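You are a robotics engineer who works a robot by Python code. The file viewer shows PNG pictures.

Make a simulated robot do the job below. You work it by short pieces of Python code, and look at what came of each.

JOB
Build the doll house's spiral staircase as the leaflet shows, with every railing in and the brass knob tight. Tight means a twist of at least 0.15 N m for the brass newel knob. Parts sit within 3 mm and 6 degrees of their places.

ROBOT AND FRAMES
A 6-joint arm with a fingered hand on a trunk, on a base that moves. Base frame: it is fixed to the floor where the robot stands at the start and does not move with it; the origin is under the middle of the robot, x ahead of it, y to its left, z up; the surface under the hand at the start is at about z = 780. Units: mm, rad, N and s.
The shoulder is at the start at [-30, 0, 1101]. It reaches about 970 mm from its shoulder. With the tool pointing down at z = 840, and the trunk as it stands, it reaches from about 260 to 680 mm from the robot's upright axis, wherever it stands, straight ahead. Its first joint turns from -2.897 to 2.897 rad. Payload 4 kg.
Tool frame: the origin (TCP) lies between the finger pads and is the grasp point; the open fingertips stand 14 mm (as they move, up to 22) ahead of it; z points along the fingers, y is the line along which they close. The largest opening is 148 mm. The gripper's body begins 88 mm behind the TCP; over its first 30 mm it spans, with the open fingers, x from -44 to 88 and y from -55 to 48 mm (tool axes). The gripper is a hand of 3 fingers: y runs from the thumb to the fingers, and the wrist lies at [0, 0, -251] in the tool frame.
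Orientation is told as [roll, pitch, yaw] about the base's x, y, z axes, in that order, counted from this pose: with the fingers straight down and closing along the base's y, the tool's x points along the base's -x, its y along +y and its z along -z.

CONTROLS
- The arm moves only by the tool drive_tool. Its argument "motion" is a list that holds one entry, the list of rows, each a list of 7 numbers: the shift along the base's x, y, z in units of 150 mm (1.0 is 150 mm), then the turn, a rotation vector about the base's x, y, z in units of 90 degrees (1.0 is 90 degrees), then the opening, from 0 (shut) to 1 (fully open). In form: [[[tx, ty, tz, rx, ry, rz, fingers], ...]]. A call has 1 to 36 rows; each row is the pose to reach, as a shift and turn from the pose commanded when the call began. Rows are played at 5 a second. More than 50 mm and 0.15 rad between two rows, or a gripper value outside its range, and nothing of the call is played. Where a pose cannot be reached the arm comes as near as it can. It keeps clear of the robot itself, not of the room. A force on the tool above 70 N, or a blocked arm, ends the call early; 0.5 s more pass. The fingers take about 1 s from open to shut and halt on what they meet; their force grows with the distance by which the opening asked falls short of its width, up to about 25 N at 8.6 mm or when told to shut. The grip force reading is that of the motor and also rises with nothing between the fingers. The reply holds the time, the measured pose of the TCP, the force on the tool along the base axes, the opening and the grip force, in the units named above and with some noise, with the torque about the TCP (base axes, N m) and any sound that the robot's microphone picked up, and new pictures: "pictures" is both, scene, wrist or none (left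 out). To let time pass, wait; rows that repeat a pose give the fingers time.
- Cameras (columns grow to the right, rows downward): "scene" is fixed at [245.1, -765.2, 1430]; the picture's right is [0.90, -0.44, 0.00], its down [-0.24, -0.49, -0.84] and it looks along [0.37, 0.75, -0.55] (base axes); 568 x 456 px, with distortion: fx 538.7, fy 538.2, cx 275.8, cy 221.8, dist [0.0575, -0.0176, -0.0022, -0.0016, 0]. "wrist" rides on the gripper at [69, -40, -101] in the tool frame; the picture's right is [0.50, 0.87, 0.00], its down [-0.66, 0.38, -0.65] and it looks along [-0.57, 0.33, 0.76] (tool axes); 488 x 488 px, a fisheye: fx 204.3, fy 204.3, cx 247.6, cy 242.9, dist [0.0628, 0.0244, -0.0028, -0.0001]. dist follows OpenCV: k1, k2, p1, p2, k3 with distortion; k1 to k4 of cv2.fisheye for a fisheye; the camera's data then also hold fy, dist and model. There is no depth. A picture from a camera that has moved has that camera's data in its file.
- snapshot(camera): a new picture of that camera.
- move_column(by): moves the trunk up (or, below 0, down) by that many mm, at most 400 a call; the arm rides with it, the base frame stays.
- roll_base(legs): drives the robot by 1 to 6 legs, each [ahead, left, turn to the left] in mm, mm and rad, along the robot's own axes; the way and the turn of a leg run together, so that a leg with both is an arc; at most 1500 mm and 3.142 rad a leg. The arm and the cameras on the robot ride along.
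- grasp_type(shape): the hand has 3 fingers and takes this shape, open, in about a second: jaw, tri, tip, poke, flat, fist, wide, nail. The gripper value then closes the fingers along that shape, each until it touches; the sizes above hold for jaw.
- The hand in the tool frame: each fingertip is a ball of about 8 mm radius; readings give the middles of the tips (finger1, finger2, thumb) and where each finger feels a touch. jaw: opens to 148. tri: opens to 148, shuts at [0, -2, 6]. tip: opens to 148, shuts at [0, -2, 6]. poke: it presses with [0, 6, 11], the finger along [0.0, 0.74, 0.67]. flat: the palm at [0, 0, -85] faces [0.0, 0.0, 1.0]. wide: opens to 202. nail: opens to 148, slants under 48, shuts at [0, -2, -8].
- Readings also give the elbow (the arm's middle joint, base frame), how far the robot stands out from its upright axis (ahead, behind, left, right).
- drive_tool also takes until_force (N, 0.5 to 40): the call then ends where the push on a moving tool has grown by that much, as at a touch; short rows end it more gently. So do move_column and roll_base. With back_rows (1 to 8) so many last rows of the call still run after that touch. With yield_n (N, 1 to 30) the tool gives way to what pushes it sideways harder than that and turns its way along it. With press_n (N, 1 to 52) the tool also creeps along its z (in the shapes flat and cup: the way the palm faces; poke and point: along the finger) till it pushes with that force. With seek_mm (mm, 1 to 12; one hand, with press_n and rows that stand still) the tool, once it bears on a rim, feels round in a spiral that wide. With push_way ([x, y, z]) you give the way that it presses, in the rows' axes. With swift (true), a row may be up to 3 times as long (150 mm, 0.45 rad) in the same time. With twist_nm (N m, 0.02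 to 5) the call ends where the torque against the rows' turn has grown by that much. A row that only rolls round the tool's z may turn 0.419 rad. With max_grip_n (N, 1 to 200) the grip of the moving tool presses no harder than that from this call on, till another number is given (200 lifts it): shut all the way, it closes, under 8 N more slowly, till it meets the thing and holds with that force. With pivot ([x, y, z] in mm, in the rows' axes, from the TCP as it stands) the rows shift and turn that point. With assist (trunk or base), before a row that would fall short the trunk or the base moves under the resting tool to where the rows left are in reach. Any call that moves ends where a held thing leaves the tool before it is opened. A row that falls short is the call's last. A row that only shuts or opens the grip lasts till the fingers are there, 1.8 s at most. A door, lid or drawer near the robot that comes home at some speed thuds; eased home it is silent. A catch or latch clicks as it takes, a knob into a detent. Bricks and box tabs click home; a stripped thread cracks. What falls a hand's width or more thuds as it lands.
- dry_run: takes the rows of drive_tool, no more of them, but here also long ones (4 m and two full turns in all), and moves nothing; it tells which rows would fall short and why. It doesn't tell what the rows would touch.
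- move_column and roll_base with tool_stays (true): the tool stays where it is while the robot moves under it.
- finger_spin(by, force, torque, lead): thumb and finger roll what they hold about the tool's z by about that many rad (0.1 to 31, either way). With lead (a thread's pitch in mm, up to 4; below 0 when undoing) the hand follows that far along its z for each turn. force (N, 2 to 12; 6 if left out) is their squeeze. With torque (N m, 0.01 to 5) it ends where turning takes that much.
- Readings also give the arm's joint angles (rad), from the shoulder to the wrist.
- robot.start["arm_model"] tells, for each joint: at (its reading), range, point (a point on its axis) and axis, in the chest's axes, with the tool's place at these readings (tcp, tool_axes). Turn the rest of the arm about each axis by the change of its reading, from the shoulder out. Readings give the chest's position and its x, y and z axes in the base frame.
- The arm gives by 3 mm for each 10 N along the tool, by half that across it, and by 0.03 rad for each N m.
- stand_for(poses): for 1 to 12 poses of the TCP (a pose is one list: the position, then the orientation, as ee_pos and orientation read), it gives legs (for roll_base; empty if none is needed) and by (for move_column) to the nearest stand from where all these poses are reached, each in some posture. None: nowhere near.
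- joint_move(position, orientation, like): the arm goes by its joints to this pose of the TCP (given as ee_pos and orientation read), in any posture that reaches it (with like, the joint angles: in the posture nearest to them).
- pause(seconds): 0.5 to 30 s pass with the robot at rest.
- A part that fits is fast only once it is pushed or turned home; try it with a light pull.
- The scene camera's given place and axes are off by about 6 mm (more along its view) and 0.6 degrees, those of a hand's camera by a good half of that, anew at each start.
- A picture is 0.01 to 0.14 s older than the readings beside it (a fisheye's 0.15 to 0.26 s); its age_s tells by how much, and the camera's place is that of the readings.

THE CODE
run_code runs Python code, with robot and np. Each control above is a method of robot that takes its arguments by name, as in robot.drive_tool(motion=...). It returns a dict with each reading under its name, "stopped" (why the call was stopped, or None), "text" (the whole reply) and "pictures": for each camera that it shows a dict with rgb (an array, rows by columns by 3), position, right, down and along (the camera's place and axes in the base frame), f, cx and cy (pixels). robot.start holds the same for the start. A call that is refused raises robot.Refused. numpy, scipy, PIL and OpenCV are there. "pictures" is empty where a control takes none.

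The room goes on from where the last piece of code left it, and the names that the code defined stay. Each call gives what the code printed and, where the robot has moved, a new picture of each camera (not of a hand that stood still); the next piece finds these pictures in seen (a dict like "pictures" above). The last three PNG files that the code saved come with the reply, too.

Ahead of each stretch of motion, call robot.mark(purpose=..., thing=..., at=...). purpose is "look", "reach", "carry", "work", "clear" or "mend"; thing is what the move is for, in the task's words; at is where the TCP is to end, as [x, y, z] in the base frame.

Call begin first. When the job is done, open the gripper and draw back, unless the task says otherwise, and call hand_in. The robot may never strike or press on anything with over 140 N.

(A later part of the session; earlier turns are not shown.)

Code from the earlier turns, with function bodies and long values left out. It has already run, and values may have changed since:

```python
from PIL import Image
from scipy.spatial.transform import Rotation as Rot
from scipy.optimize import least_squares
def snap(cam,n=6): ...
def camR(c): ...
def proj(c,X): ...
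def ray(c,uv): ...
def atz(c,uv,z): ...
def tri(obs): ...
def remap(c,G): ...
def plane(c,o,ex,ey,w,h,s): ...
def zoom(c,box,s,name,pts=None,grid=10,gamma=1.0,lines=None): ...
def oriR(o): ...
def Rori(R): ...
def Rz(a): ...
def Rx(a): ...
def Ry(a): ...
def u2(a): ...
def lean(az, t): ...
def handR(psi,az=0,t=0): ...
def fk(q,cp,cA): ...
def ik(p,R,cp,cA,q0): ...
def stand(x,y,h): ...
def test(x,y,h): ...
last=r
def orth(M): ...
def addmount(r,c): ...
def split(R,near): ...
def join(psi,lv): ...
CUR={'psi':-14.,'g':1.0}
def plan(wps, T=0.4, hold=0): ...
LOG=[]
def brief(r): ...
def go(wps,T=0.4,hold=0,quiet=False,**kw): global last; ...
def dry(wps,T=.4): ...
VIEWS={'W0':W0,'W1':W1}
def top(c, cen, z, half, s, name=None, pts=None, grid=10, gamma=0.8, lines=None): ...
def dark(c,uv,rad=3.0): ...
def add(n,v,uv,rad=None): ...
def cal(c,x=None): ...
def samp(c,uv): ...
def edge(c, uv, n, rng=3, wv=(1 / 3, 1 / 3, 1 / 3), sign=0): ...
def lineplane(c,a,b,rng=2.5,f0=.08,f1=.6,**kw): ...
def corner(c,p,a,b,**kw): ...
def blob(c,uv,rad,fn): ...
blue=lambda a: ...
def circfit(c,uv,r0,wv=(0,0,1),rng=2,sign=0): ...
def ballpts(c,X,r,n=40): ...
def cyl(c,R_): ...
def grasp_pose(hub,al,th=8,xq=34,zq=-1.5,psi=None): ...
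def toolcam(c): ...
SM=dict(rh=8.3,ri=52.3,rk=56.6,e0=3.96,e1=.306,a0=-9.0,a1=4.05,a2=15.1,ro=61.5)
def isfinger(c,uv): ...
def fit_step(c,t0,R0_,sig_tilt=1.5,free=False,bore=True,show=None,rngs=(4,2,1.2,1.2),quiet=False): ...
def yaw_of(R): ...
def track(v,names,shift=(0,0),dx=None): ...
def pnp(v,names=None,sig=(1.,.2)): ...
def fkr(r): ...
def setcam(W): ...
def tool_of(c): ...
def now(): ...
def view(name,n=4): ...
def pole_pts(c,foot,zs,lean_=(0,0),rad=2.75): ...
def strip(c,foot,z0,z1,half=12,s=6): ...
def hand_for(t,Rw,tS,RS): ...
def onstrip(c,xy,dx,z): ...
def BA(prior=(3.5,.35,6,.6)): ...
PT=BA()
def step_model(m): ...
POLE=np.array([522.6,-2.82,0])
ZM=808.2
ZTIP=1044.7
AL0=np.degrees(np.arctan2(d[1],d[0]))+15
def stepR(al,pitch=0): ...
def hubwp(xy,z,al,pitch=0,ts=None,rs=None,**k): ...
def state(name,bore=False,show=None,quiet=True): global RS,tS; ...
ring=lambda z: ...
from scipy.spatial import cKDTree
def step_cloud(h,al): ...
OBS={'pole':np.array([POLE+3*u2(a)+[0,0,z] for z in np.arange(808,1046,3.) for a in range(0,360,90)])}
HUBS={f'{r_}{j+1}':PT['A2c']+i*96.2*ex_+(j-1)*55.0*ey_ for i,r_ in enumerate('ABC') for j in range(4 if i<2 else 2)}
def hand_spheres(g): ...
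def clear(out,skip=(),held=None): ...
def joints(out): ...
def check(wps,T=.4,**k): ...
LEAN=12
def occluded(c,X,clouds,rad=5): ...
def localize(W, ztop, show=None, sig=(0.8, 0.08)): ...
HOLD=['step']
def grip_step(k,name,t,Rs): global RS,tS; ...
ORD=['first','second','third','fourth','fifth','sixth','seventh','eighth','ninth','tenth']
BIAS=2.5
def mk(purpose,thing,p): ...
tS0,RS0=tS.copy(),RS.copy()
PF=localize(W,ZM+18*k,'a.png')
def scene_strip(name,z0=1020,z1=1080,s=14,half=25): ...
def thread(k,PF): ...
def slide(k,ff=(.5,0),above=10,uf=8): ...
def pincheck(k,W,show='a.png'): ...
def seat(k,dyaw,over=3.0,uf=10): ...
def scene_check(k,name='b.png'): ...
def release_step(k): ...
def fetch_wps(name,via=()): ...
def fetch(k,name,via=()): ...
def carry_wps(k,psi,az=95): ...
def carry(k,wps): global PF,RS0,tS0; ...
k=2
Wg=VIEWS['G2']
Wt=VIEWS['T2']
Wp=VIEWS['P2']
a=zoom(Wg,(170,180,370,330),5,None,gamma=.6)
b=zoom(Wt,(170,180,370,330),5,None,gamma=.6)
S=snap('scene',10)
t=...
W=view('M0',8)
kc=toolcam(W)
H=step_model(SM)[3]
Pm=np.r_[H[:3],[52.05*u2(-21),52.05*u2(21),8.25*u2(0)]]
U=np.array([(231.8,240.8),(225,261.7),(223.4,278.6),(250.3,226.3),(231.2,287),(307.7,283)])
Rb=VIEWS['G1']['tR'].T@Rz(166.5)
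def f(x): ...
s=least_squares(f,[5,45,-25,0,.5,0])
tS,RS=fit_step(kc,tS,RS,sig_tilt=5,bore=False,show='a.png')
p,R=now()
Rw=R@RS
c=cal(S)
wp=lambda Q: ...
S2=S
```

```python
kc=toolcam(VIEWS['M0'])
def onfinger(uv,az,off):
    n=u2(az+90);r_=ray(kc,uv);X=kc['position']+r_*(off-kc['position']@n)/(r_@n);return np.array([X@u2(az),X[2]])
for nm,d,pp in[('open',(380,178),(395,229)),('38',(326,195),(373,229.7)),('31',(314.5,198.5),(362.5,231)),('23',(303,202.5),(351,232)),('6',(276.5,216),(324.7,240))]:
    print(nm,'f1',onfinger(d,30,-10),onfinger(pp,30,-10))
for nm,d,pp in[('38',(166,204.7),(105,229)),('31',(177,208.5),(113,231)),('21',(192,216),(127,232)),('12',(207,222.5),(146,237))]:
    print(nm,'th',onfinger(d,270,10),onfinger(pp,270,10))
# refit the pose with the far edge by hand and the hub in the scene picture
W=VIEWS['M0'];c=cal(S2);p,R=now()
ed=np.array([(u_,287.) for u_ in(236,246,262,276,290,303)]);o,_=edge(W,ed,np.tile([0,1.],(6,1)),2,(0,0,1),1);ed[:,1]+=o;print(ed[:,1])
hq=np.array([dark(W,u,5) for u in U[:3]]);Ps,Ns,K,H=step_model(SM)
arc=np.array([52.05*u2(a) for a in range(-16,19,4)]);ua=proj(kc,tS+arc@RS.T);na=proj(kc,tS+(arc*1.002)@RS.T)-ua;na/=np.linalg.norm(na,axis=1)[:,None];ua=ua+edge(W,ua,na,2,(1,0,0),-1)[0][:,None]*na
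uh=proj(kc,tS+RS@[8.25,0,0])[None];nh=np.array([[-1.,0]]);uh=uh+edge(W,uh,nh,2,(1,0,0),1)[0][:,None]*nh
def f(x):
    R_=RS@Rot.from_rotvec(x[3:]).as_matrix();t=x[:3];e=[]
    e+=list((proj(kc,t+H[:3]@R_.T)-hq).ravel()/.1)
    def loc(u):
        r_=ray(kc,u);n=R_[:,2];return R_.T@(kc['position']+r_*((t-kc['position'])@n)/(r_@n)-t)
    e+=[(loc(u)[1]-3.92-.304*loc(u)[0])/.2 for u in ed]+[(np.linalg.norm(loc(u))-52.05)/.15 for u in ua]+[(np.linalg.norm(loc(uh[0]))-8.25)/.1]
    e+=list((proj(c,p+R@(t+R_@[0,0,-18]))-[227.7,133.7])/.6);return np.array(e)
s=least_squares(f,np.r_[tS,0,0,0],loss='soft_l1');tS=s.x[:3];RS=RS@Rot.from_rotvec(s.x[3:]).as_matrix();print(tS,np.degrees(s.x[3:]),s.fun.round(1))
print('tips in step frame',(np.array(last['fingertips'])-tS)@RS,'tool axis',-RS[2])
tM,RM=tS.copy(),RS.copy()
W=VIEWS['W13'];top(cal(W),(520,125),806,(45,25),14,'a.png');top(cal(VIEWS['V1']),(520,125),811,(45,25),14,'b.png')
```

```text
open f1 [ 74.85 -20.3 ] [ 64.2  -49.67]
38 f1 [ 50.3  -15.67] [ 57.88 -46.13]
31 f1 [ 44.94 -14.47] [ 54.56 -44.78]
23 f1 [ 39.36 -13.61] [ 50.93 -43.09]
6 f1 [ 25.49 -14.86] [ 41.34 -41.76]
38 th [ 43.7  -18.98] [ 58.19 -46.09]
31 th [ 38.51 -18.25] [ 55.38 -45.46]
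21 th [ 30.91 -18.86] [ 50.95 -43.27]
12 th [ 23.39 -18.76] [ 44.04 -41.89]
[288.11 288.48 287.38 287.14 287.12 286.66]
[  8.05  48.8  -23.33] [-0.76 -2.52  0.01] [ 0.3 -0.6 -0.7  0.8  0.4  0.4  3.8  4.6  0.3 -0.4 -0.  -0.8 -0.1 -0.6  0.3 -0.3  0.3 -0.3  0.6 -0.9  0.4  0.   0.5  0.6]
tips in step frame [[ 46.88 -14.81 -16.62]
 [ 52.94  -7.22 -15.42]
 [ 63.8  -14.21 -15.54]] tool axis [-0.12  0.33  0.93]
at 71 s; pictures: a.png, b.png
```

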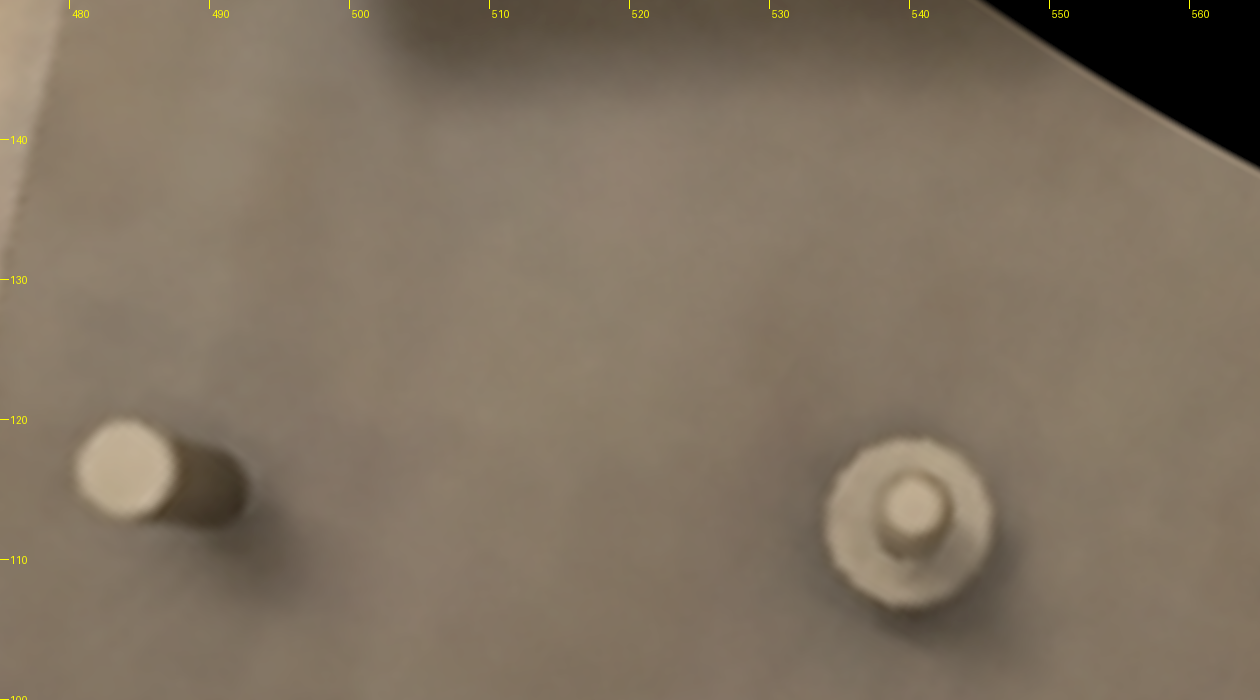

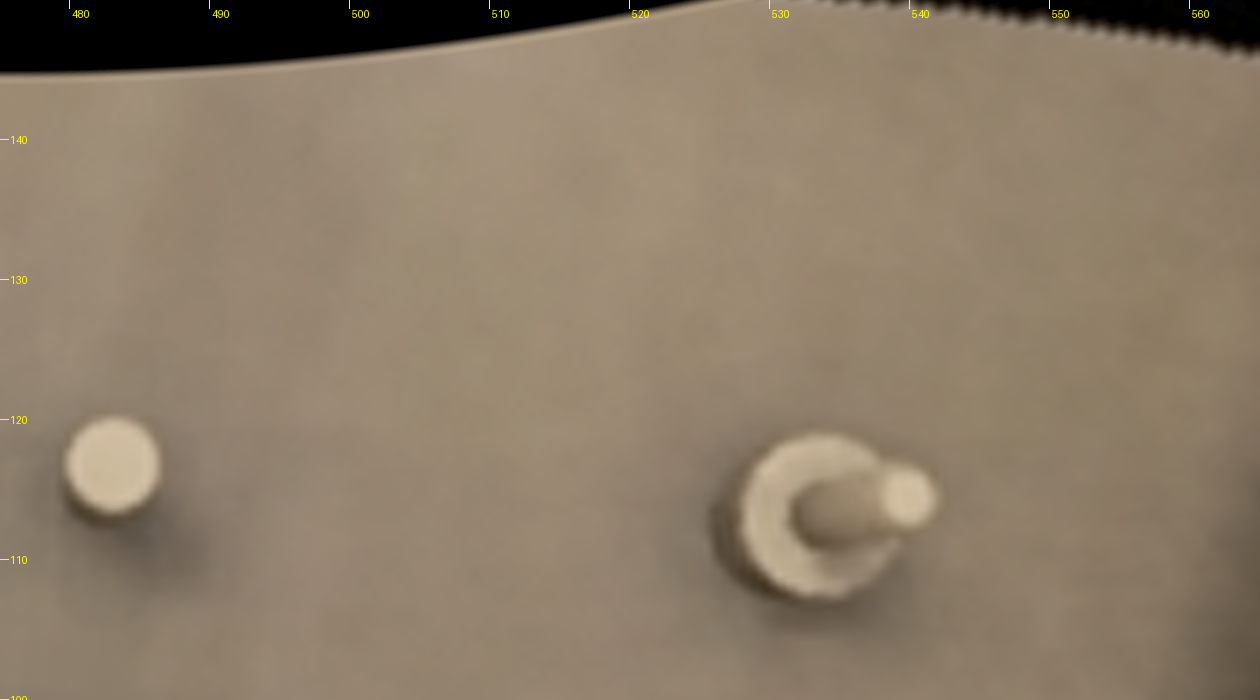

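```python
def fingers(g,tips=None):
    S=[]
    for i,a in enumerate((30,150,270)):
        tp=np.r_[(max(g/2+8,8)*u2(a))[:2],5.] if tips is None else np.array(tips[i],float);r_=tp@u2(a);lat=tp-r_*u2(a);lat[2]=0
        if i<2: dip=np.r_[(np.interp(r_,[6,23,31,38,82],[25.5,39.4,45,50.3,75])*u2(a))[:2],-14.5];pip=np.r_[(np.interp(r_,[6,23,31,38,82],[41.3,51,54.6,58,64])*u2(a))[:2],-43.5]
        else: dip=np.r_[(np.interp(r_,[12,21,31,38,82],[23.4,31,38.5,43.7,75])*u2(a))[:2],-18.7];pip=np.r_[(np.interp(r_,[12,21,31,38,82],[44,51,55.4,58,64])*u2(a))[:2],-44]
        dip=dip+lat*.8;d=(dip-tp)/np.linalg.norm(dip-tp)
        S.append(np.r_[np.linspace(tp+3*d,dip,6),np.linspace(dip,pip,7)[1:]])
    return np.array(S)
dense=np.array([(x,y,z) for x in np.arange(8,53,1.5) for y in np.linspace(-1,1,15)*(3.92+.304*x) for z in(0,-3)]+[r_*u2(a)+[0,0,z] for r_ in(52,55,58,61.5) for a in np.arange(-20,20.1,2) for z in(0,-4.5,-9)]+[56.6*u2(-15)+2.5*u2(a)+[0,0,z] for a in range(0,360,60) for z in np.arange(-18,-9,2.)])
trs=cKDTree(dense);dow=cKDTree(np.array([56.5*u2(11)+3.5*u2(a)+[0,0,z] for a in range(0,360,30) for z in np.arange(-25,-8.9,2.)]+[56.5*u2(11)+[0,0,-9]]))
print('now, to step',[(trs.query((f_-tM)@RM)[0].min()-8.5).round(1) for f_ in fingers(0,last['fingertips'])])
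def poseA(pitch,roll,up,yaw=0):
    Rw=Rz(yaw)@Ry(-pitch)@Rx(roll);piv=np.array([0,0,-18+up+4.]);t=piv+Rw@[0,0,14.];return hand_for(t,Rw,tM,RM)
for cfg in[(5,2,5,0),(5,2,5,-6),(4,2,7,-6)]:
    pA,RA=poseA(*cfg);print(cfg,'dowel',[(dow.query(pA+f_@RA.T)[0].min()-8.5).round(1) for f_ in fingers(0,last['fingertips'])],'board',(pA+fingers(0,last['fingertips'])@RA.T)[...,2].min()-9+25,pA,split(RA,90))
pA,RA=poseA(5,2,5,-4);pB,RB_=grasp_pose(np.zeros(3),0,10,34,2)
psA,lvA=split(RA,90);psB,lvB=split(RB_,90);print(pB,psB,lvB)
for s_,g in[(0,6),(.2,10),(.4,16),(.6,22),(.8,30),(1,38),(1,46)]:
    p_=pA+(pB-pA)*s_;R_=join(psA+(psB-psA)*s_,lvA+(lvB-lvA)*s_);Fg=p_+fingers(g)@R_.T
    lift=[next(z for z in np.arange(0,30,.5) if trs.query(f_-[0,0,z])[0].min()>7.5) for f_ in Fg]
    print(s_,g,'tips',Fg[:,0].round(0).tolist(),'dowel',[(dow.query(f_)[0].min()-8.5).round(1) for f_ in Fg],'lift',lift)
```

```text
now, to step [np.float64(-3.8), np.float64(-4.5), np.float64(-2.5)]
(5, 2, 5, 0) dowel [np.float64(16.7), np.float64(-0.4), np.float64(15.0)] board 9.99662374583598 [ 51.61 -10.32  -5.2 ] (np.float64(75.28124121912631), array([-0.31, -0.21,  0.  ]))
(5, 2, 5, -6) dowel [np.float64(21.6), np.float64(0.9), np.float64(20.7)] board 9.99662374583598 [ 50.24 -15.66  -5.2 ] (np.float64(69.28124121912633), array([-0.33, -0.18,  0.  ]))
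(4, 2, 7, -6) dowel [np.float64(21.8), np.float64(1.8), np.float64(20.9)] board 11.210912295242847 [ 50.3  -15.67  -4.1 ] (np.float64(69.4370941512959), array([-0.33, -0.16,  0.  ]))
[47.94 -0.    5.63] 89.99999999999999 [ 0.    0.17 -0.  ]
0 6 tips [[41.0, -23.0, -7.0], [49.0, -3.0, -12.0], [63.0, -18.0, -4.0]] dowel [np.float64(24.9), np.float64(-1.8), np.float64(18.3)] lift [np.float64(0.0), np.float64(12.5), np.float64(22.0)]
0.2 10 tips [[40.0, -22.0, -4.0], [47.0, 2.0, -10.0], [64.0, -15.0, -3.0]] dowel [np.float64(24.9), np.float64(-1.0), np.float64(16.2)] lift [np.float64(3.5), np.float64(12.5), np.float64(18.5)]
0.4 16 tips [[38.0, -22.0, -2.0], [44.0, 8.0, -7.0], [67.0, -12.0, -2.0]] dowel [np.float64(26.2), np.float64(0.2), np.float64(14.6)] lift [np.float64(5.5), np.float64(12.0), np.float64(12.0)]
0.6 22 tips [[36.0, -22.0, 1.0], [41.0, 13.0, -4.0], [69.0, -8.0, -1.0]] dowel [np.float64(27.8), np.float64(4.0), np.float64(13.1)] lift [np.float64(6.5), np.float64(12.0), np.float64(0.0)]
0.8 30 tips [[35.0, -24.0, 4.0], [37.0, 19.0, 0.0], [72.0, -5.0, -1.0]] dowel [np.float64(30.3), np.float64(10.7), np.float64(12.4)] lift [np.float64(0.0), np.float64(10.0), np.float64(0.0)]
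1 38 tips [[33.0, -25.0, 6.0], [33.0, 25.0, 6.0], [75.0, -0.0, -1.0]] dowel [np.float64(32.7), np.float64(18.6), np.float64(11.9)] lift [np.float64(0.0), np.float64(0.0), np.float64(0.0)]
1 46 tips [[31.0, -28.0, 6.0], [31.0, 28.0, 6.0], [79.0, -0.0, -2.0]] dowel [np.float64(36.5), np.float64(21.8), np.float64(15.0)] lift [np.float64(0.0), np.float64(0.0), np.float64(0.0)]
at 71 s; pictures: none, as the robot has not moved
```

```python
PEG=HUBS['A3'].copy();Q0=Rz(166.5)
def inworld(pr): return PEG+Q0@pr[0],Q0@pr[1]
pA,RA=inworld(poseA(4,2,20,-4))
p,R=now()
wps=[dict(p=p+[-5,60,5],v=120),dict(p=pA+[0,-10,70],R=RA,psi=-120,v=150),dict(p=pA,v=70)]
rows,out=plan(wps);print(clear(out,held=step_cloud(np.zeros(3),0)@RM.T+tM),joints(out))
mk('mend','third step of the staircase',pA)
r=go(wps,hold=3)
W=view('M1');a=VIEWS['M0']['rgb'][200:300,200:330];b=W['rgb'][200:300,200:330]
hq1=np.array([dark(W,u,5) for u in hq]);print('holes moved',hq1-hq)
c=cal(W);p,R=now()
for n in('A4','B3','B2'):
    try: t,Rs=fit_step(c,HUBS[n],Rz(166.5),sig_tilt=.2,bore=False);print(n,t-HUBS[n])
    except Exception as e: print(n,e)
print('hub bottom fk',p+R@(tM+RM@[0,0,-18]),PEG)
zoom(c,(150,100,420,380),4.5,'a.png',gamma=.7,pts=proj(c,[np.r_[HUBS[n][:2],811] for n in('A1','A2','A3')]+[np.r_[(HUBS[n]+56.5*u2(177.5))[:2],806] for n in('A1','A2','A3')]))
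S=snap('scene',10);c=cal(S);wp=lambda Q:proj(c,p+(tM+np.array(Q)@RM.T)@R.T)
zoom(S,(170,165,240,225),15,'b.png',gamma=.6,lines=[wp([8.3*u2(a)+[0,0,z] for a in range(0,361,15)]) for z in(0,-18)],pts=proj(c,[np.r_[PEG[:2],z] for z in(797,811)]))
```

```text
{'A4': (8.3, 18.0)} J5 0.08..0.56 J6min 0.61 J7 -0.41..0.27 J4min 1.90 err 0.0 maxdq 0.08
t:75.0 | force:[0.2, 0.1, -0.5] | torque:[-0.02, 0.03, 0.0] | grip_width:12.7 | gripper_force:14.0 | fingertips:[[5.7, 4.2, 2.5], [-3.5, -0.3, 0.1], [-0.4, -11.2, 4.0]] | joint angles:[-0.349, 0.611, 0.0, 1.906, 0.555, 0.609, 0.178] {'mean force': [0.22, -0.33, 0.02], 'touch': [[5.8, 1.2, 3.4], [-20.9, 8.6, -18.1], [1.5, -8.7, 0.1]], "joints allow a turn about the tool's z of": [2.793, -3.142]}
  at [519.84 244.9  825.51] psi -121.79 miss [ 0.63 -1.32  1.61] [-0.04 -0.35  0.21] rows 22
holes moved [[ 1.02  0.05]
 [ 0.6   0.1 ]
 [ 0.22 -0.  ]]
step fit d [-0.02 -0.44 -0.41  0.03 -0.13  0.11] sd [0.04 0.05 0.15 0.2  0.25 0.12] n 61 rms 0.17 holes [ 0.85  0.85  1.52  0.54  1.24 -0.88 -0.   -0.  ] {}
A4 [-0.02 -0.44 -0.41]
step fit d [ 0.57  0.21 -0.59 -0.03  0.22  0.3 ] sd [0.41 0.3  0.42 0.19 0.25 0.13] n 53 rms 0.14 holes [-0.01 -0.05 -0.    0.    0.   -0.   -0.   -0.  ] {}
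B3 [ 0.57  0.21 -0.59]
step fit d [-0.76  1.48  0.63  0.   -0.   49.09] sd [0.48 0.71 0.51 0.2  0.2  0.38] n 10 rms 0.05 holes [ 0. -0. -0. -0.  0. -0. -0. -0.] {}
B2 [-0.76  1.48  0.63]
hub bottom fk [565.83 219.63 818.92] [565.37 220.84 815.  ]
at 75 s; pictures: scene, wrist, a.png, b.png
```

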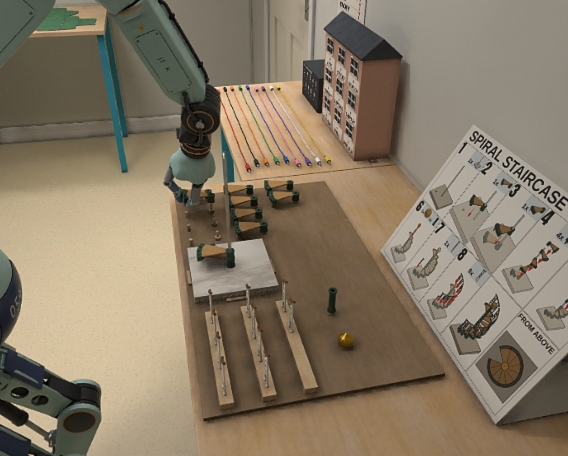

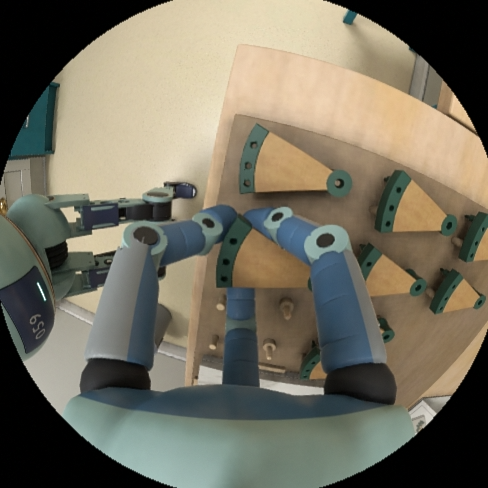

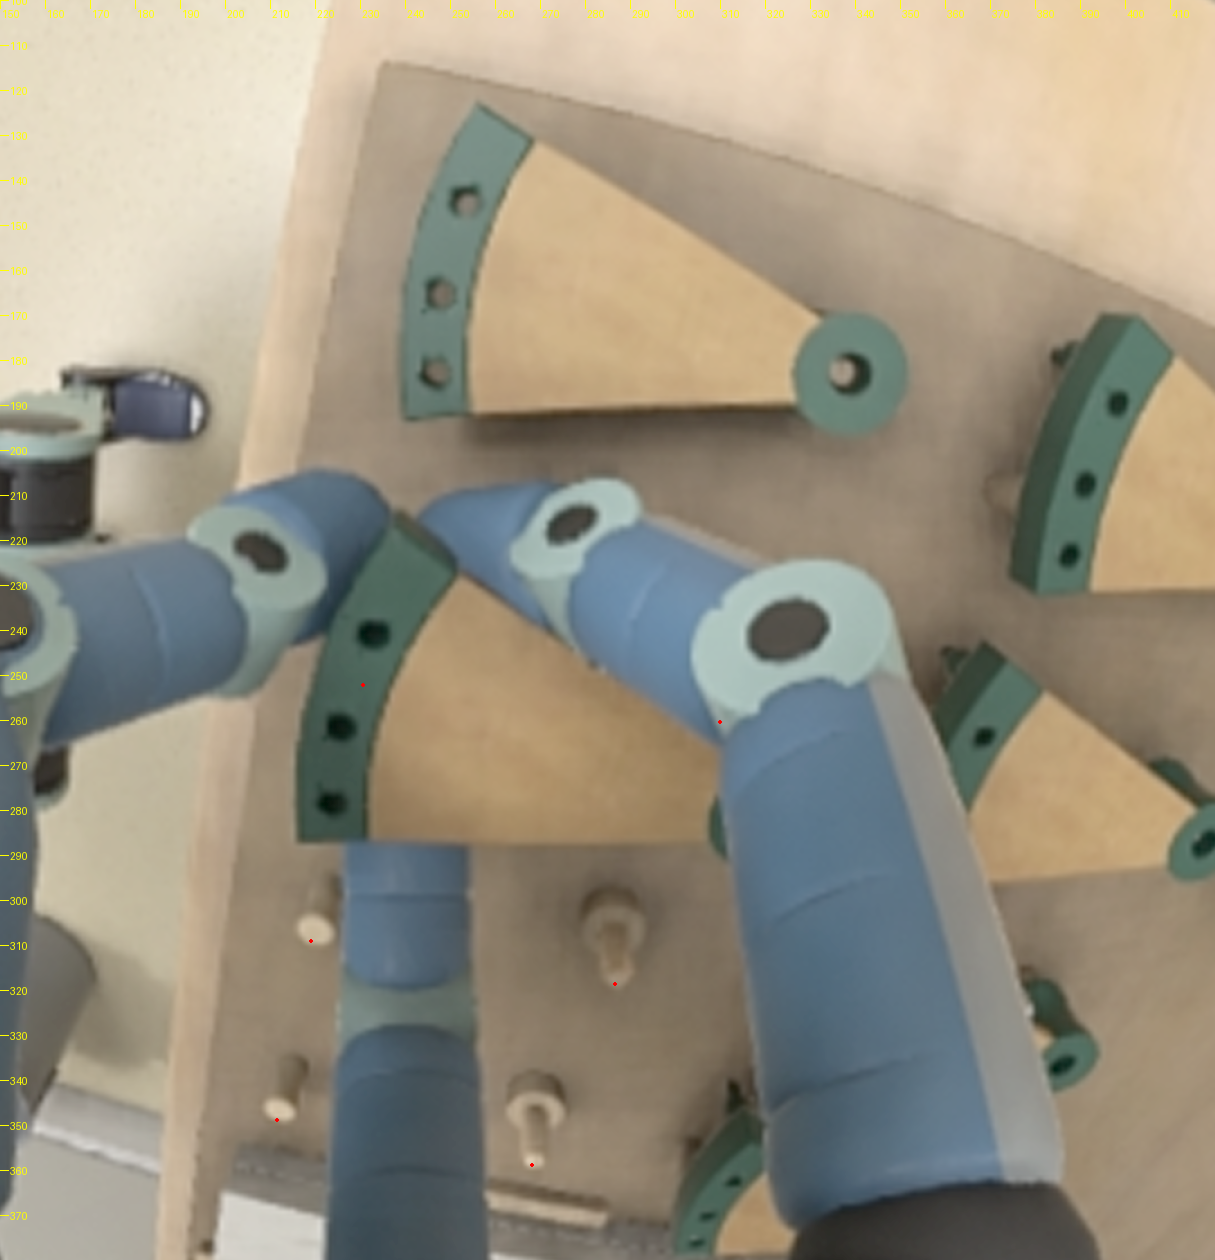

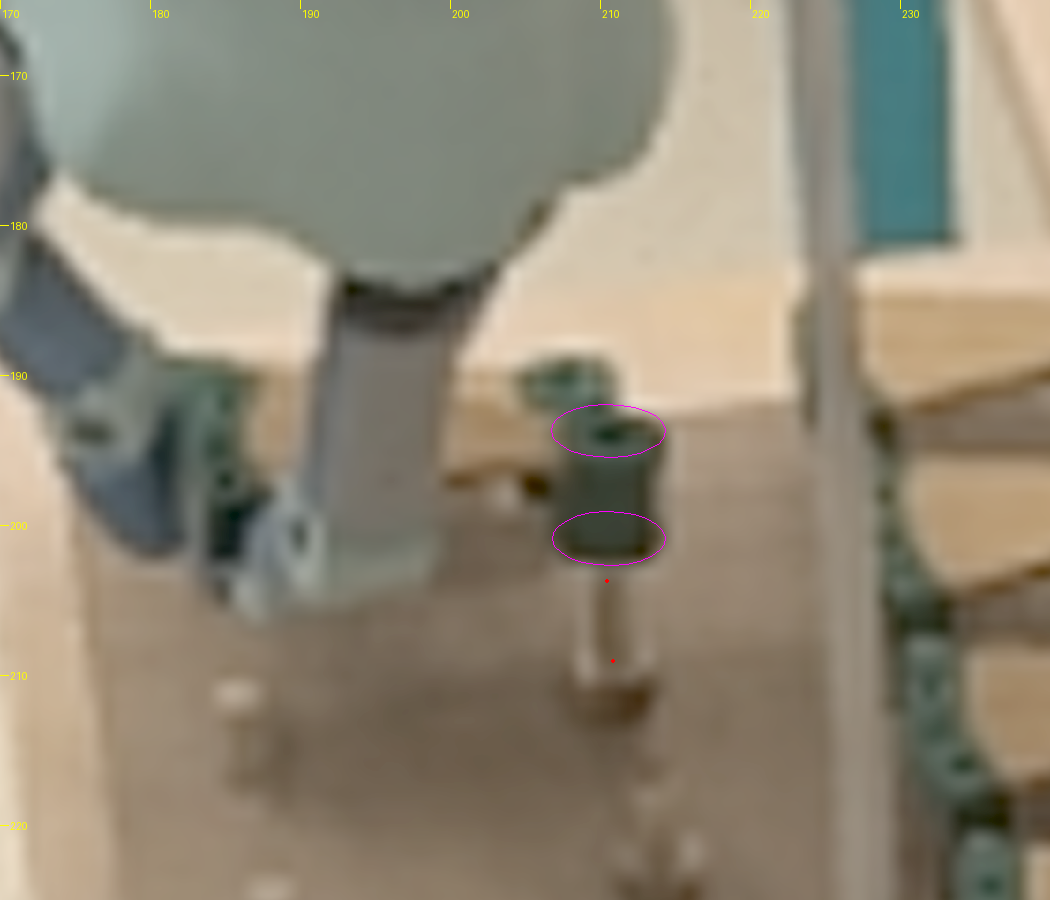

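```python
p,R=now()
r=go([dict(p=p+[-.4,1.2,-4],v=15),dict(p=p+[-.4,1.2,-16.5],v=8)],T=.2,hold=2,until_force=3)
W=view('M2');print('holes moved',np.array([dark(W,u,5) for u in hq1])-hq1);p,R=now();print('hub bottom fk',p+R@(tM+RM@[0,0,-18]))
S=snap('scene',10);c=cal(S);wp=lambda Q:proj(c,p+(tM+np.array(Q)@RM.T)@R.T)
zoom(S,(170,165,240,225),15,'b.png',gamma=.6,lines=[wp([8.3*u2(a)+[0,0,z] for a in range(0,361,15)]) for z in(0,-18)],pts=proj(c,[np.r_[PEG[:2],z] for z in(797,811)]))
```

```text
t:77.9 | force:[1.6, -0.5, 0.8] | torque:[-0.03, -0.03, 0.02] | grip_width:12.7 | gripper_force:19.9 | fingertips:[[5.7, 4.2, 2.5], [-3.5, -0.3, 0.1], [0.3, -9.5, 4.1]] | joint angles:[-0.353, 0.644, 0.0, 1.904, 0.581, 0.579, 0.148] {'mean force': [2.16, -0.69, 0.3], 'touch': [[5.3, 0.6, 3.9], [-20.0, 7.6, -17.4], [1.6, -8.5, -0.8]], "joints allow a turn about the tool's z of": [2.793, -3.142]}
  at [519.32 247.27 810.09] psi -121.65 miss [-0.12  1.17  1.09] [-0.02 -0.19  0.1 ] rows 13
holes moved [[0.6  0.53]
 [0.68 0.46]
 [1.08 0.37]]
hub bottom fk [565.38 222.08 803.66]
at 78 s; pictures: scene, wrist, b.png
```

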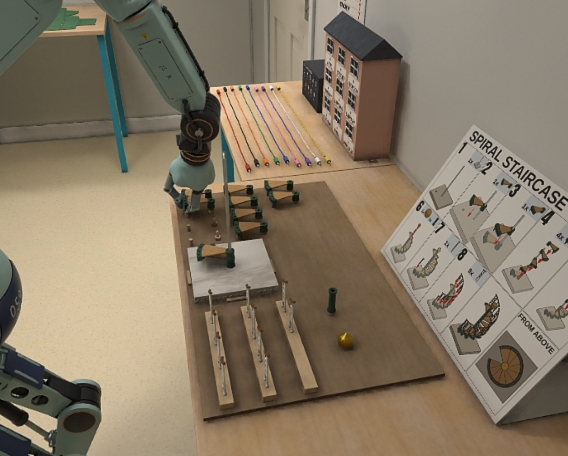

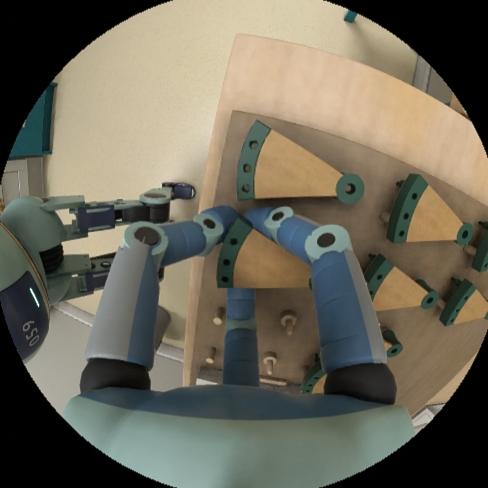

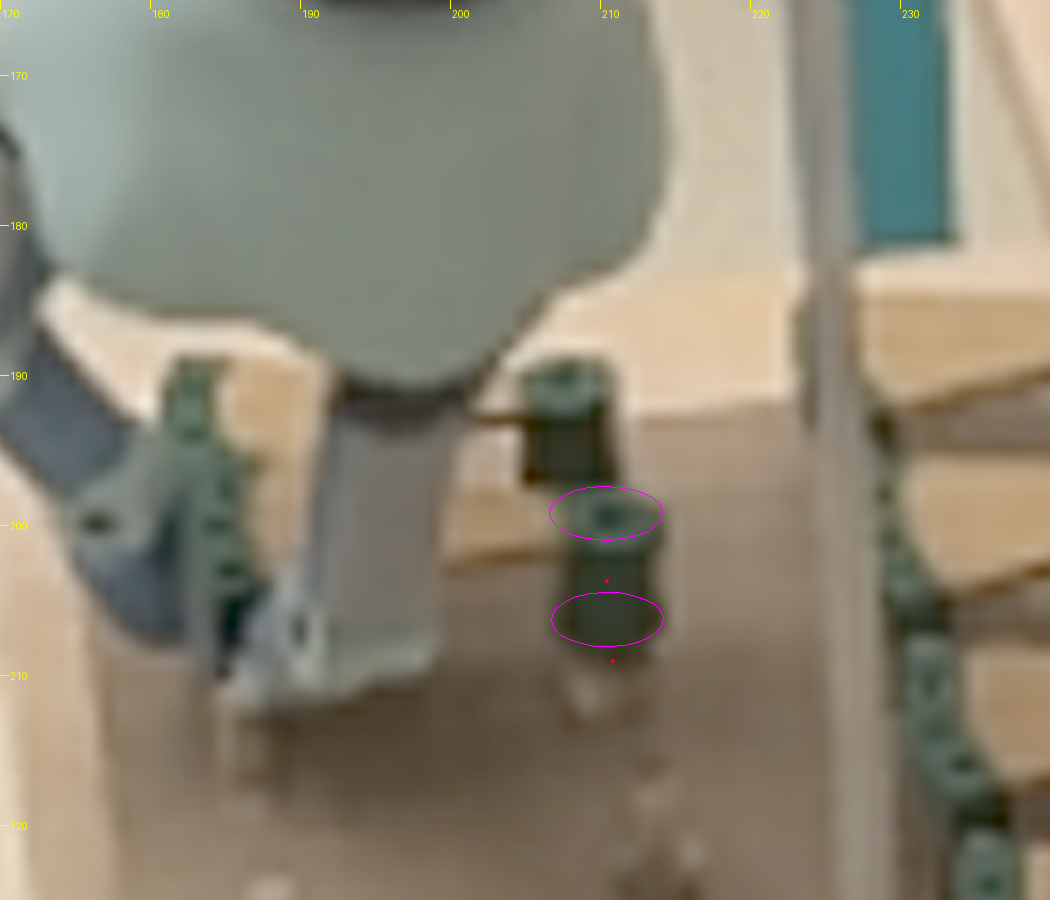

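```python
p,R=now();pB,RB_=grasp_pose(PEG,166.5,6,33,-2.5);psA,lvA=split(R,-120);psB,lvB=split(RB_,-104);pA=p+[.7,-.3,0]
mid=lambda s_,g,**k:dict(p=pA+(pB-pA)*s_,R=join(psA+(psB-psA)*s_,lvA+(lvB-lvA)*s_),g=g,**k)
CUR['g']=8/148
r=go([mid(0.03,14,t=.8),mid(.3,22,t=1.2)],T=.2,hold=2,until_force=8)
W=view('M3');p,R=now()
zoom(W,(160,150,380,340),6,'a.png',gamma=.7,pts=proj(cal(W),PEG+step_model(SM)[3]@Rz(166.5).T))
S=snap('scene',10);c=cal(S)
zoom(S,(170,165,240,225),15,'b.png',gamma=.6,lines=[proj(c,[PEG+8.3*u2(a)+[0,0,z] for a in range(0,361,15)]) for z in(0,-18)])
```

```text
t:80.7 | force:[0.9, 0.7, -0.5] | torque:[-0.01, 0.04, 0.03] | grip_width:21.9 | gripper_force:0.0 | fingertips:[[8.5, 6.3, 3.2], [-8.0, 3.0, 1.2], [-0.1, -15.7, 4.5]] | joint angles:[-0.398, 0.609, 0.0, 1.944, 0.412, 0.478, 0.241] {'mean force': [0.54, 0.23, -0.57], 'touch': [None, [-22.7, 7.0, -14.3], [2.9, -8.8, 3.7]], "joints allow a turn about the tool's z of": [2.793, -3.142]}
  at [519.86 240.92 811.75] psi -116.46 miss [-0.16 -1.48 -0.44] [ 0.22  0.2  -0.23] rows 13
at 81 s; pictures: scene, wrist, a.png, b.png
```

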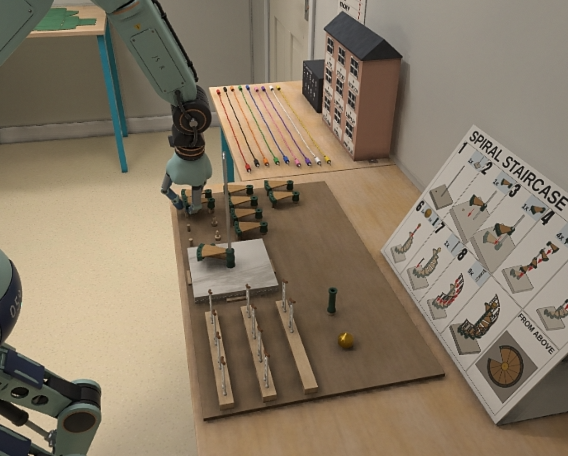

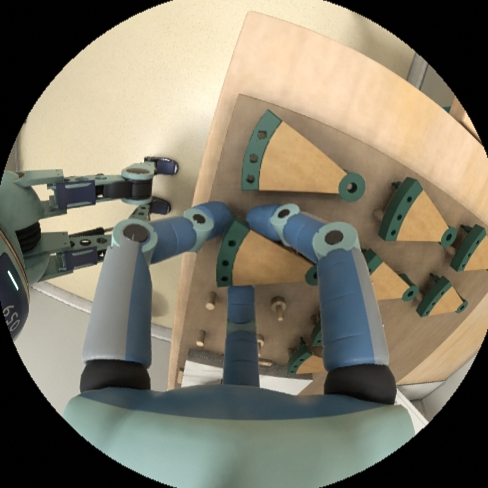

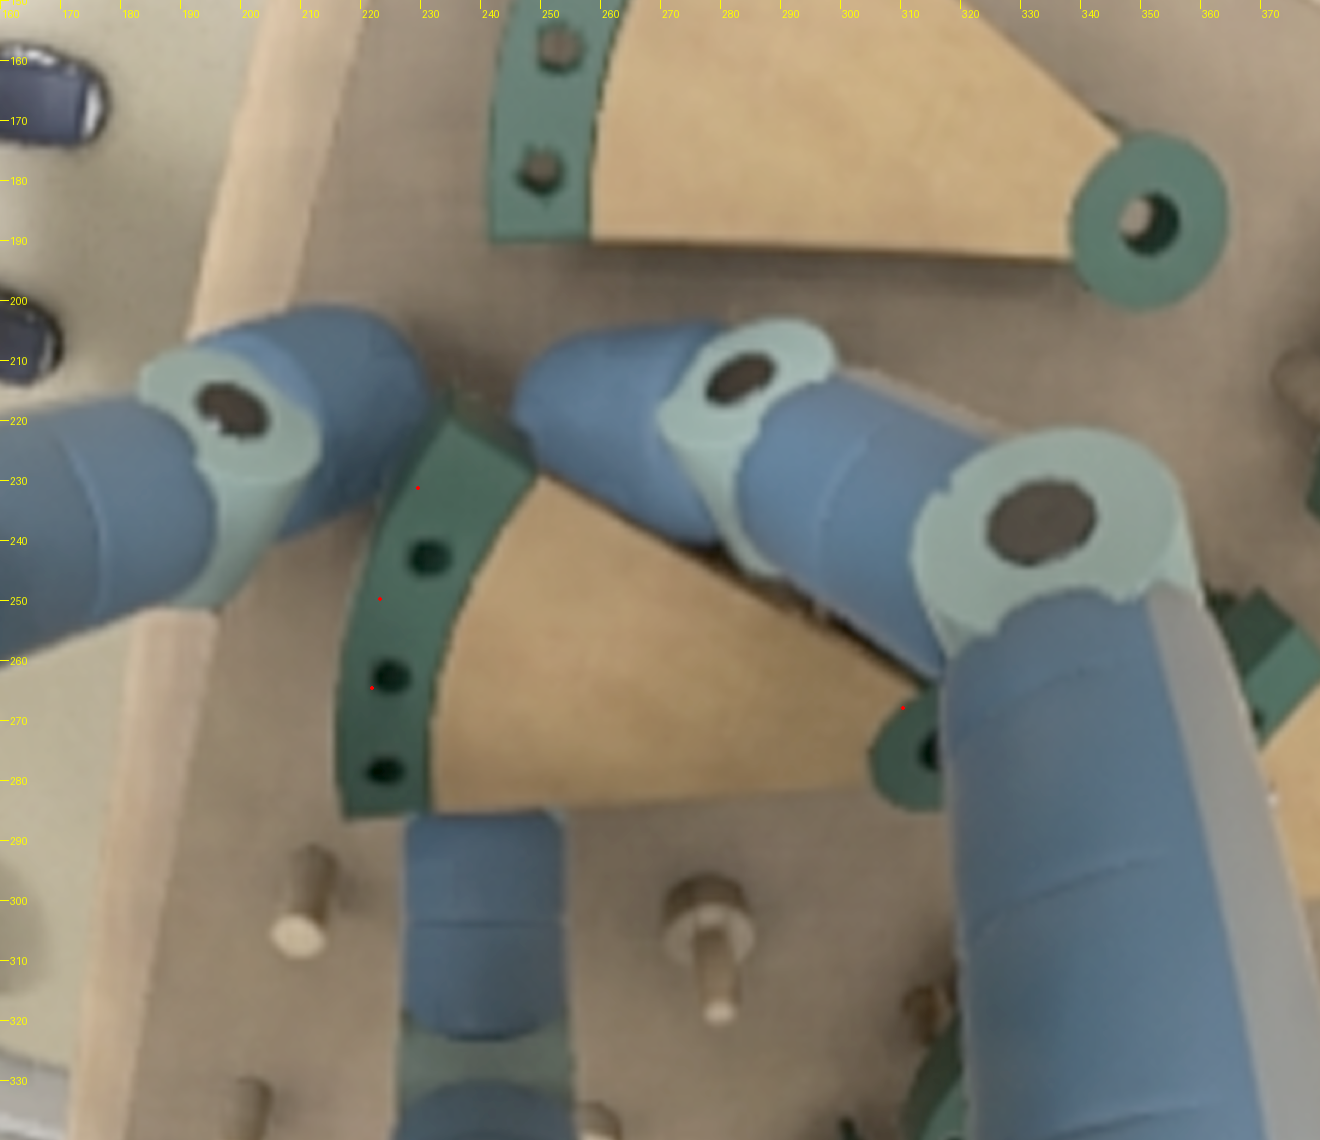

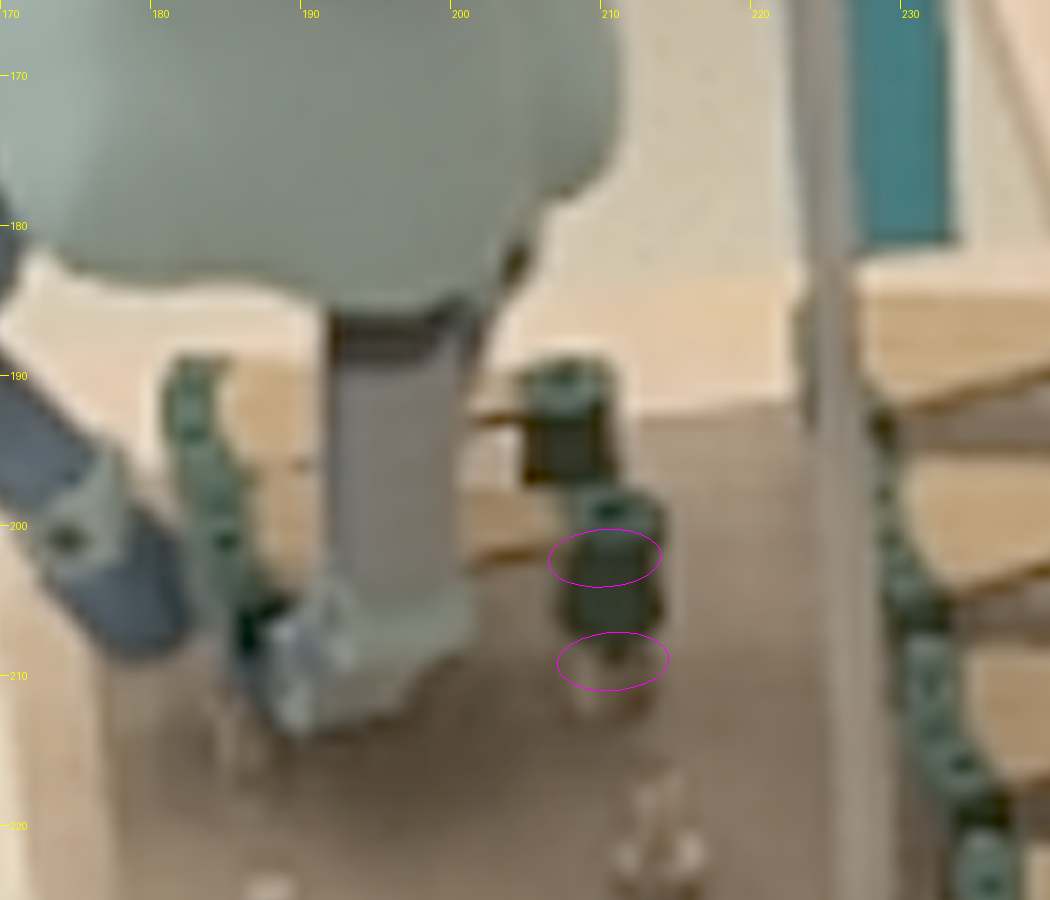

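```python
def sim(w,tips=None):
    Fg=(w['p']+fingers(w['g'],tips)@w['R'].T-PEG)@Q0
    print(w['g'],'tips',Fg[:,0].round(0).tolist(),'dowel',[float((dow.query(f_)[0].min()-7).round(1)) for f_ in Fg],'board',float(Fg[...,2].min()-9+25),'lift',[float(next(z for z in np.arange(0,30,.5) if trs.query(f_-[0,0,z])[0].min()>5)) for f_ in Fg])
p,R=now();sim(dict(p=p,R=R,g=22),last['fingertips'])
def low(w,dz,dy=0): w['p']=w['p']+[0,0,dz]+dy*u2(256.5);return w
ws=[low(mid(.42,32,t=1.2),-1.5),low(mid(.7,42,t=1.2),-3),low(mid(1,48,t=1.),-1)]
for w in ws: sim(w)
r=go(ws,T=.2,hold=3,until_force=8)
W=view('M4');p,R=now()
t,Rs=fit_step(cal(W),PEG,Rz(166.5),sig_tilt=3,show='a.png',rngs=(6,4,2,1.2));print(t,yaw_of(Rs))
S=snap('scene',10);c=cal(S)
zoom(S,(170,165,240,225),15,'b.png',gamma=.6,lines=[proj(c,[PEG+8.3*u2(a)+[0,0,z] for a in range(0,361,15)]) for z in(0,-18)])
```

```text
22 tips [[39.0, -18.0, -3.0], [47.0, 2.0, -5.0], [66.0, -13.0, -3.0]] dowel [22.6, 2.4, 16.0] board 10.87082331469935 lift [6.5, 11.0, 0.0]
32 tips [[32.0, -29.0, -3.0], [40.0, 15.0, -11.0], [73.0, -13.0, -4.0]] dowel [35.7, 5.3, 20.2] board 4.931821482827672 lift [0.0, 0.0, 0.0]
42 tips [[30.0, -30.0, -3.0], [35.0, 23.0, -8.0], [77.0, -8.0, -6.0]] dowel [37.8, 13.6, 18.4] board 8.019303543011688 lift [0.0, 0.0, 0.0]
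48 tips [[30.0, -29.0, 0.0], [30.0, 29.0, 0.0], [79.0, 0.0, -4.0]] dowel [38.1, 22.8, 16.0] board 11.541936635392972 lift [0.0, 0.0, 0.0]
t:85.1 | force:[-0.4, 0.7, 0.7] | torque:[0.01, 0.02, -0.02] | grip_width:46.2 | gripper_force:0.0 | fingertips:[[27.1, 16.4, 5.6], [-27.7, 16.1, 5.6], [-0.2, -31.0, 5.5]] | joint angles:[-0.538, 0.569, 0.0, 2.014, -0.368, 0.363, 0.862] {'mean force': [0.35, 0.03, 0.01], "joints allow a turn about the tool's z of": [2.094, -3.84]}
  at [519.47 232.83 815.6 ] psi -103.56 miss [-0.53  1.09 -0.5 ] [ 0.03  0.3  -0.07] rows 21
step fit d [ 0.47  1.64 -0.21 -0.05 -0.07  8.34] sd [0.07 0.12 0.12 0.28 0.18 0.15] n 50 rms 0.12 holes [ 0.07  0.02 -0.02  0.05 -0.02 -0.08 -0.03 -0.01] {}
[565.85 222.48 814.79] 174.84340964819742
at 85 s; pictures: scene, wrist, a.png, b.png
```

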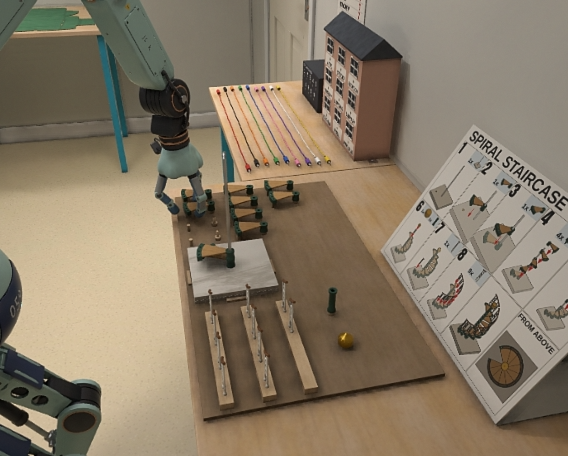

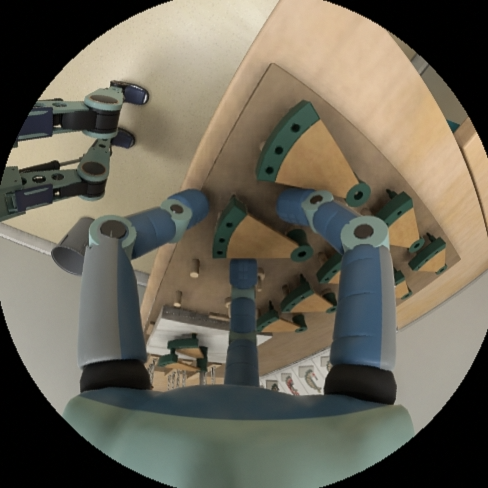

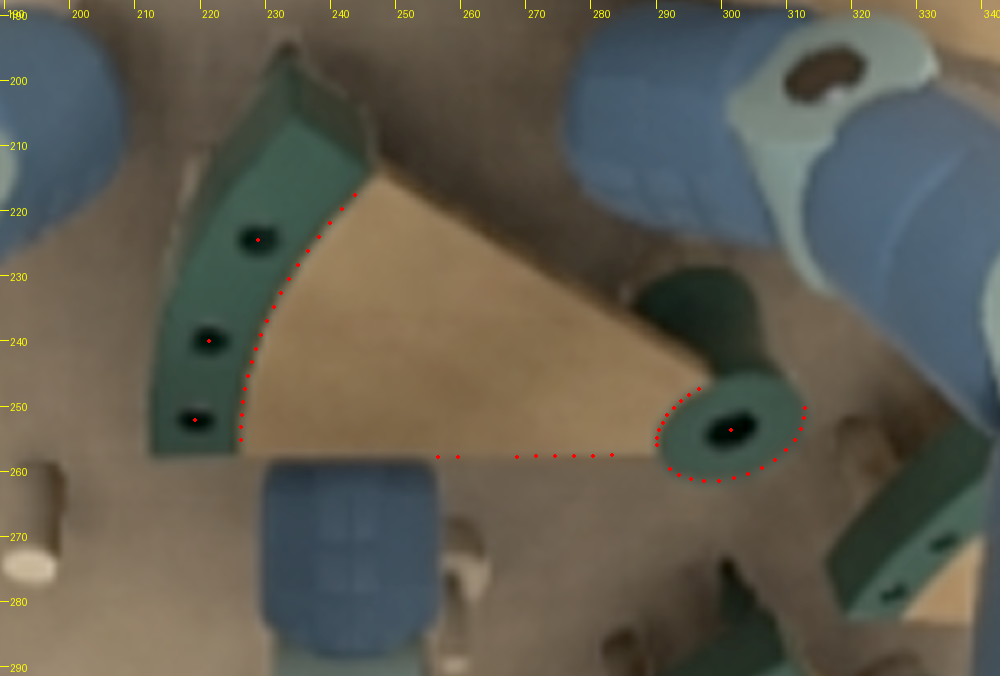

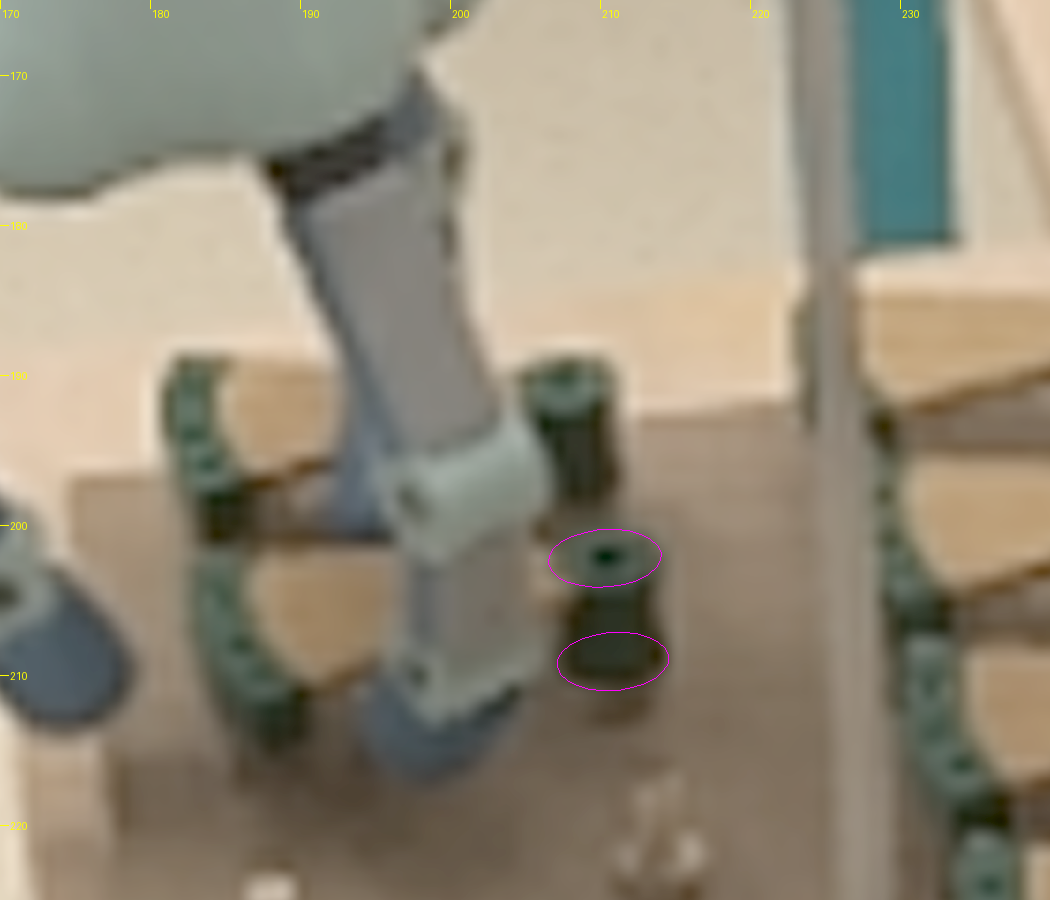

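```python
LEAN=11;ZQ=1.0
def grip_step(k,name,t,Rs):
    global tS,RS
    t=t.copy();t[2]=max(t[2],.5*(t[2]+815.0))
    pg,Rg=grasp_pose(t,yaw_of(Rs),LEAN,34,ZQ)
    go([dict(p=pg,R=Rg,v=50)],until_force=8,quiet=True,hold=1)
    if last['stopped']: brief(last);raise RuntimeError('stopped')
    go([dict(g=0)],T=.01,hold=1,max_grip_n=15);p,R=now();tS,RS=R.T@(t+[0,0,1]-p),R.T@Rs;OBS.pop(name,None)
    state(f'G{k}',bore=True)
    if not(29<last['grip_width']<35.5 and 7<tS[2]<14 and abs(tS[0])<2.5): raise RuntimeError('bad grip')
def fetch_wps(name,via=()):
    pg,Rg=grasp_pose(HUBS[name],166.5,LEAN,34,ZQ)
    return list(via)+[dict(p=pg+[-4,-8,42],R=Rg,psi=-104),dict(p=pg+[0,0,15],v=80)],pg
def fetch(k,name,via=()):
    wps,pg=fetch_wps(name,via);rows,out=plan(wps);cl=clear(out);print(len(rows),cl,joints(out))
    if min([v[0] for v in cl.values()]+[99])<4: raise RuntimeError('close')
    mk('reach',f'{ORD[k]} step of the staircase',pg);go(wps,hold=2,quiet=True)
    W=view(f'P{k}');t,Rs=fit_step(cal(W),HUBS[name],Rz(166.5),sig_tilt=.3)
    if np.linalg.norm(t-HUBS[name])>3.5 or abs(t[2]-815)>1.6 or abs(yaw_of(Rs)-166.5)>2: raise RuntimeError('fit')
    grip_step(k,name,t,Rs);HOLD[0]='step'
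k=2;mk('mend','third step of the staircase',grasp_pose(t,yaw_of(Rs),LEAN,34,ZQ)[0]);CUR['g']=46/148
grip_step(2,'A3',t,Rs);HOLD[0]='step';zoom(VIEWS['G2'],(180,170,340,290),7,'a.png',gamma=.7)
```

```text
t:87.8 | force:[-0.5, 0.8, -0.7] | torque:[-0.02, -0.01, 0.04] | grip_width:31.7 | gripper_force:14.9 | fingertips:[[19.5, 10.0, 5.2], [-20.4, 11.8, 5.2], [-0.1, -19.1, 4.7]] | joint angles:[-0.539, 0.534, 0.0, 2.107, -0.691, 0.239, 1.035] {'mean force': [0.06, -0.04, -0.26], 'touch': [[15.4, 9.7, 4.6], [-16.1, 9.1, 5.3], [0.2, -15.4, 5.9]], "joints allow a turn about the tool's z of": [1.92, -4.014]}
  at [518.   226.63 818.72] psi -95.16 miss [-0.12 -0.   -0.05] [0.02 0.03 0.01] rows 3
  in hand [-0.36 47.28 10.18] hub(fk) [566.12 221.91 817.97] yaw 176.74 pitch -1.54 roll -0.18
at 88 s; pictures: scene, wrist, a.png
```

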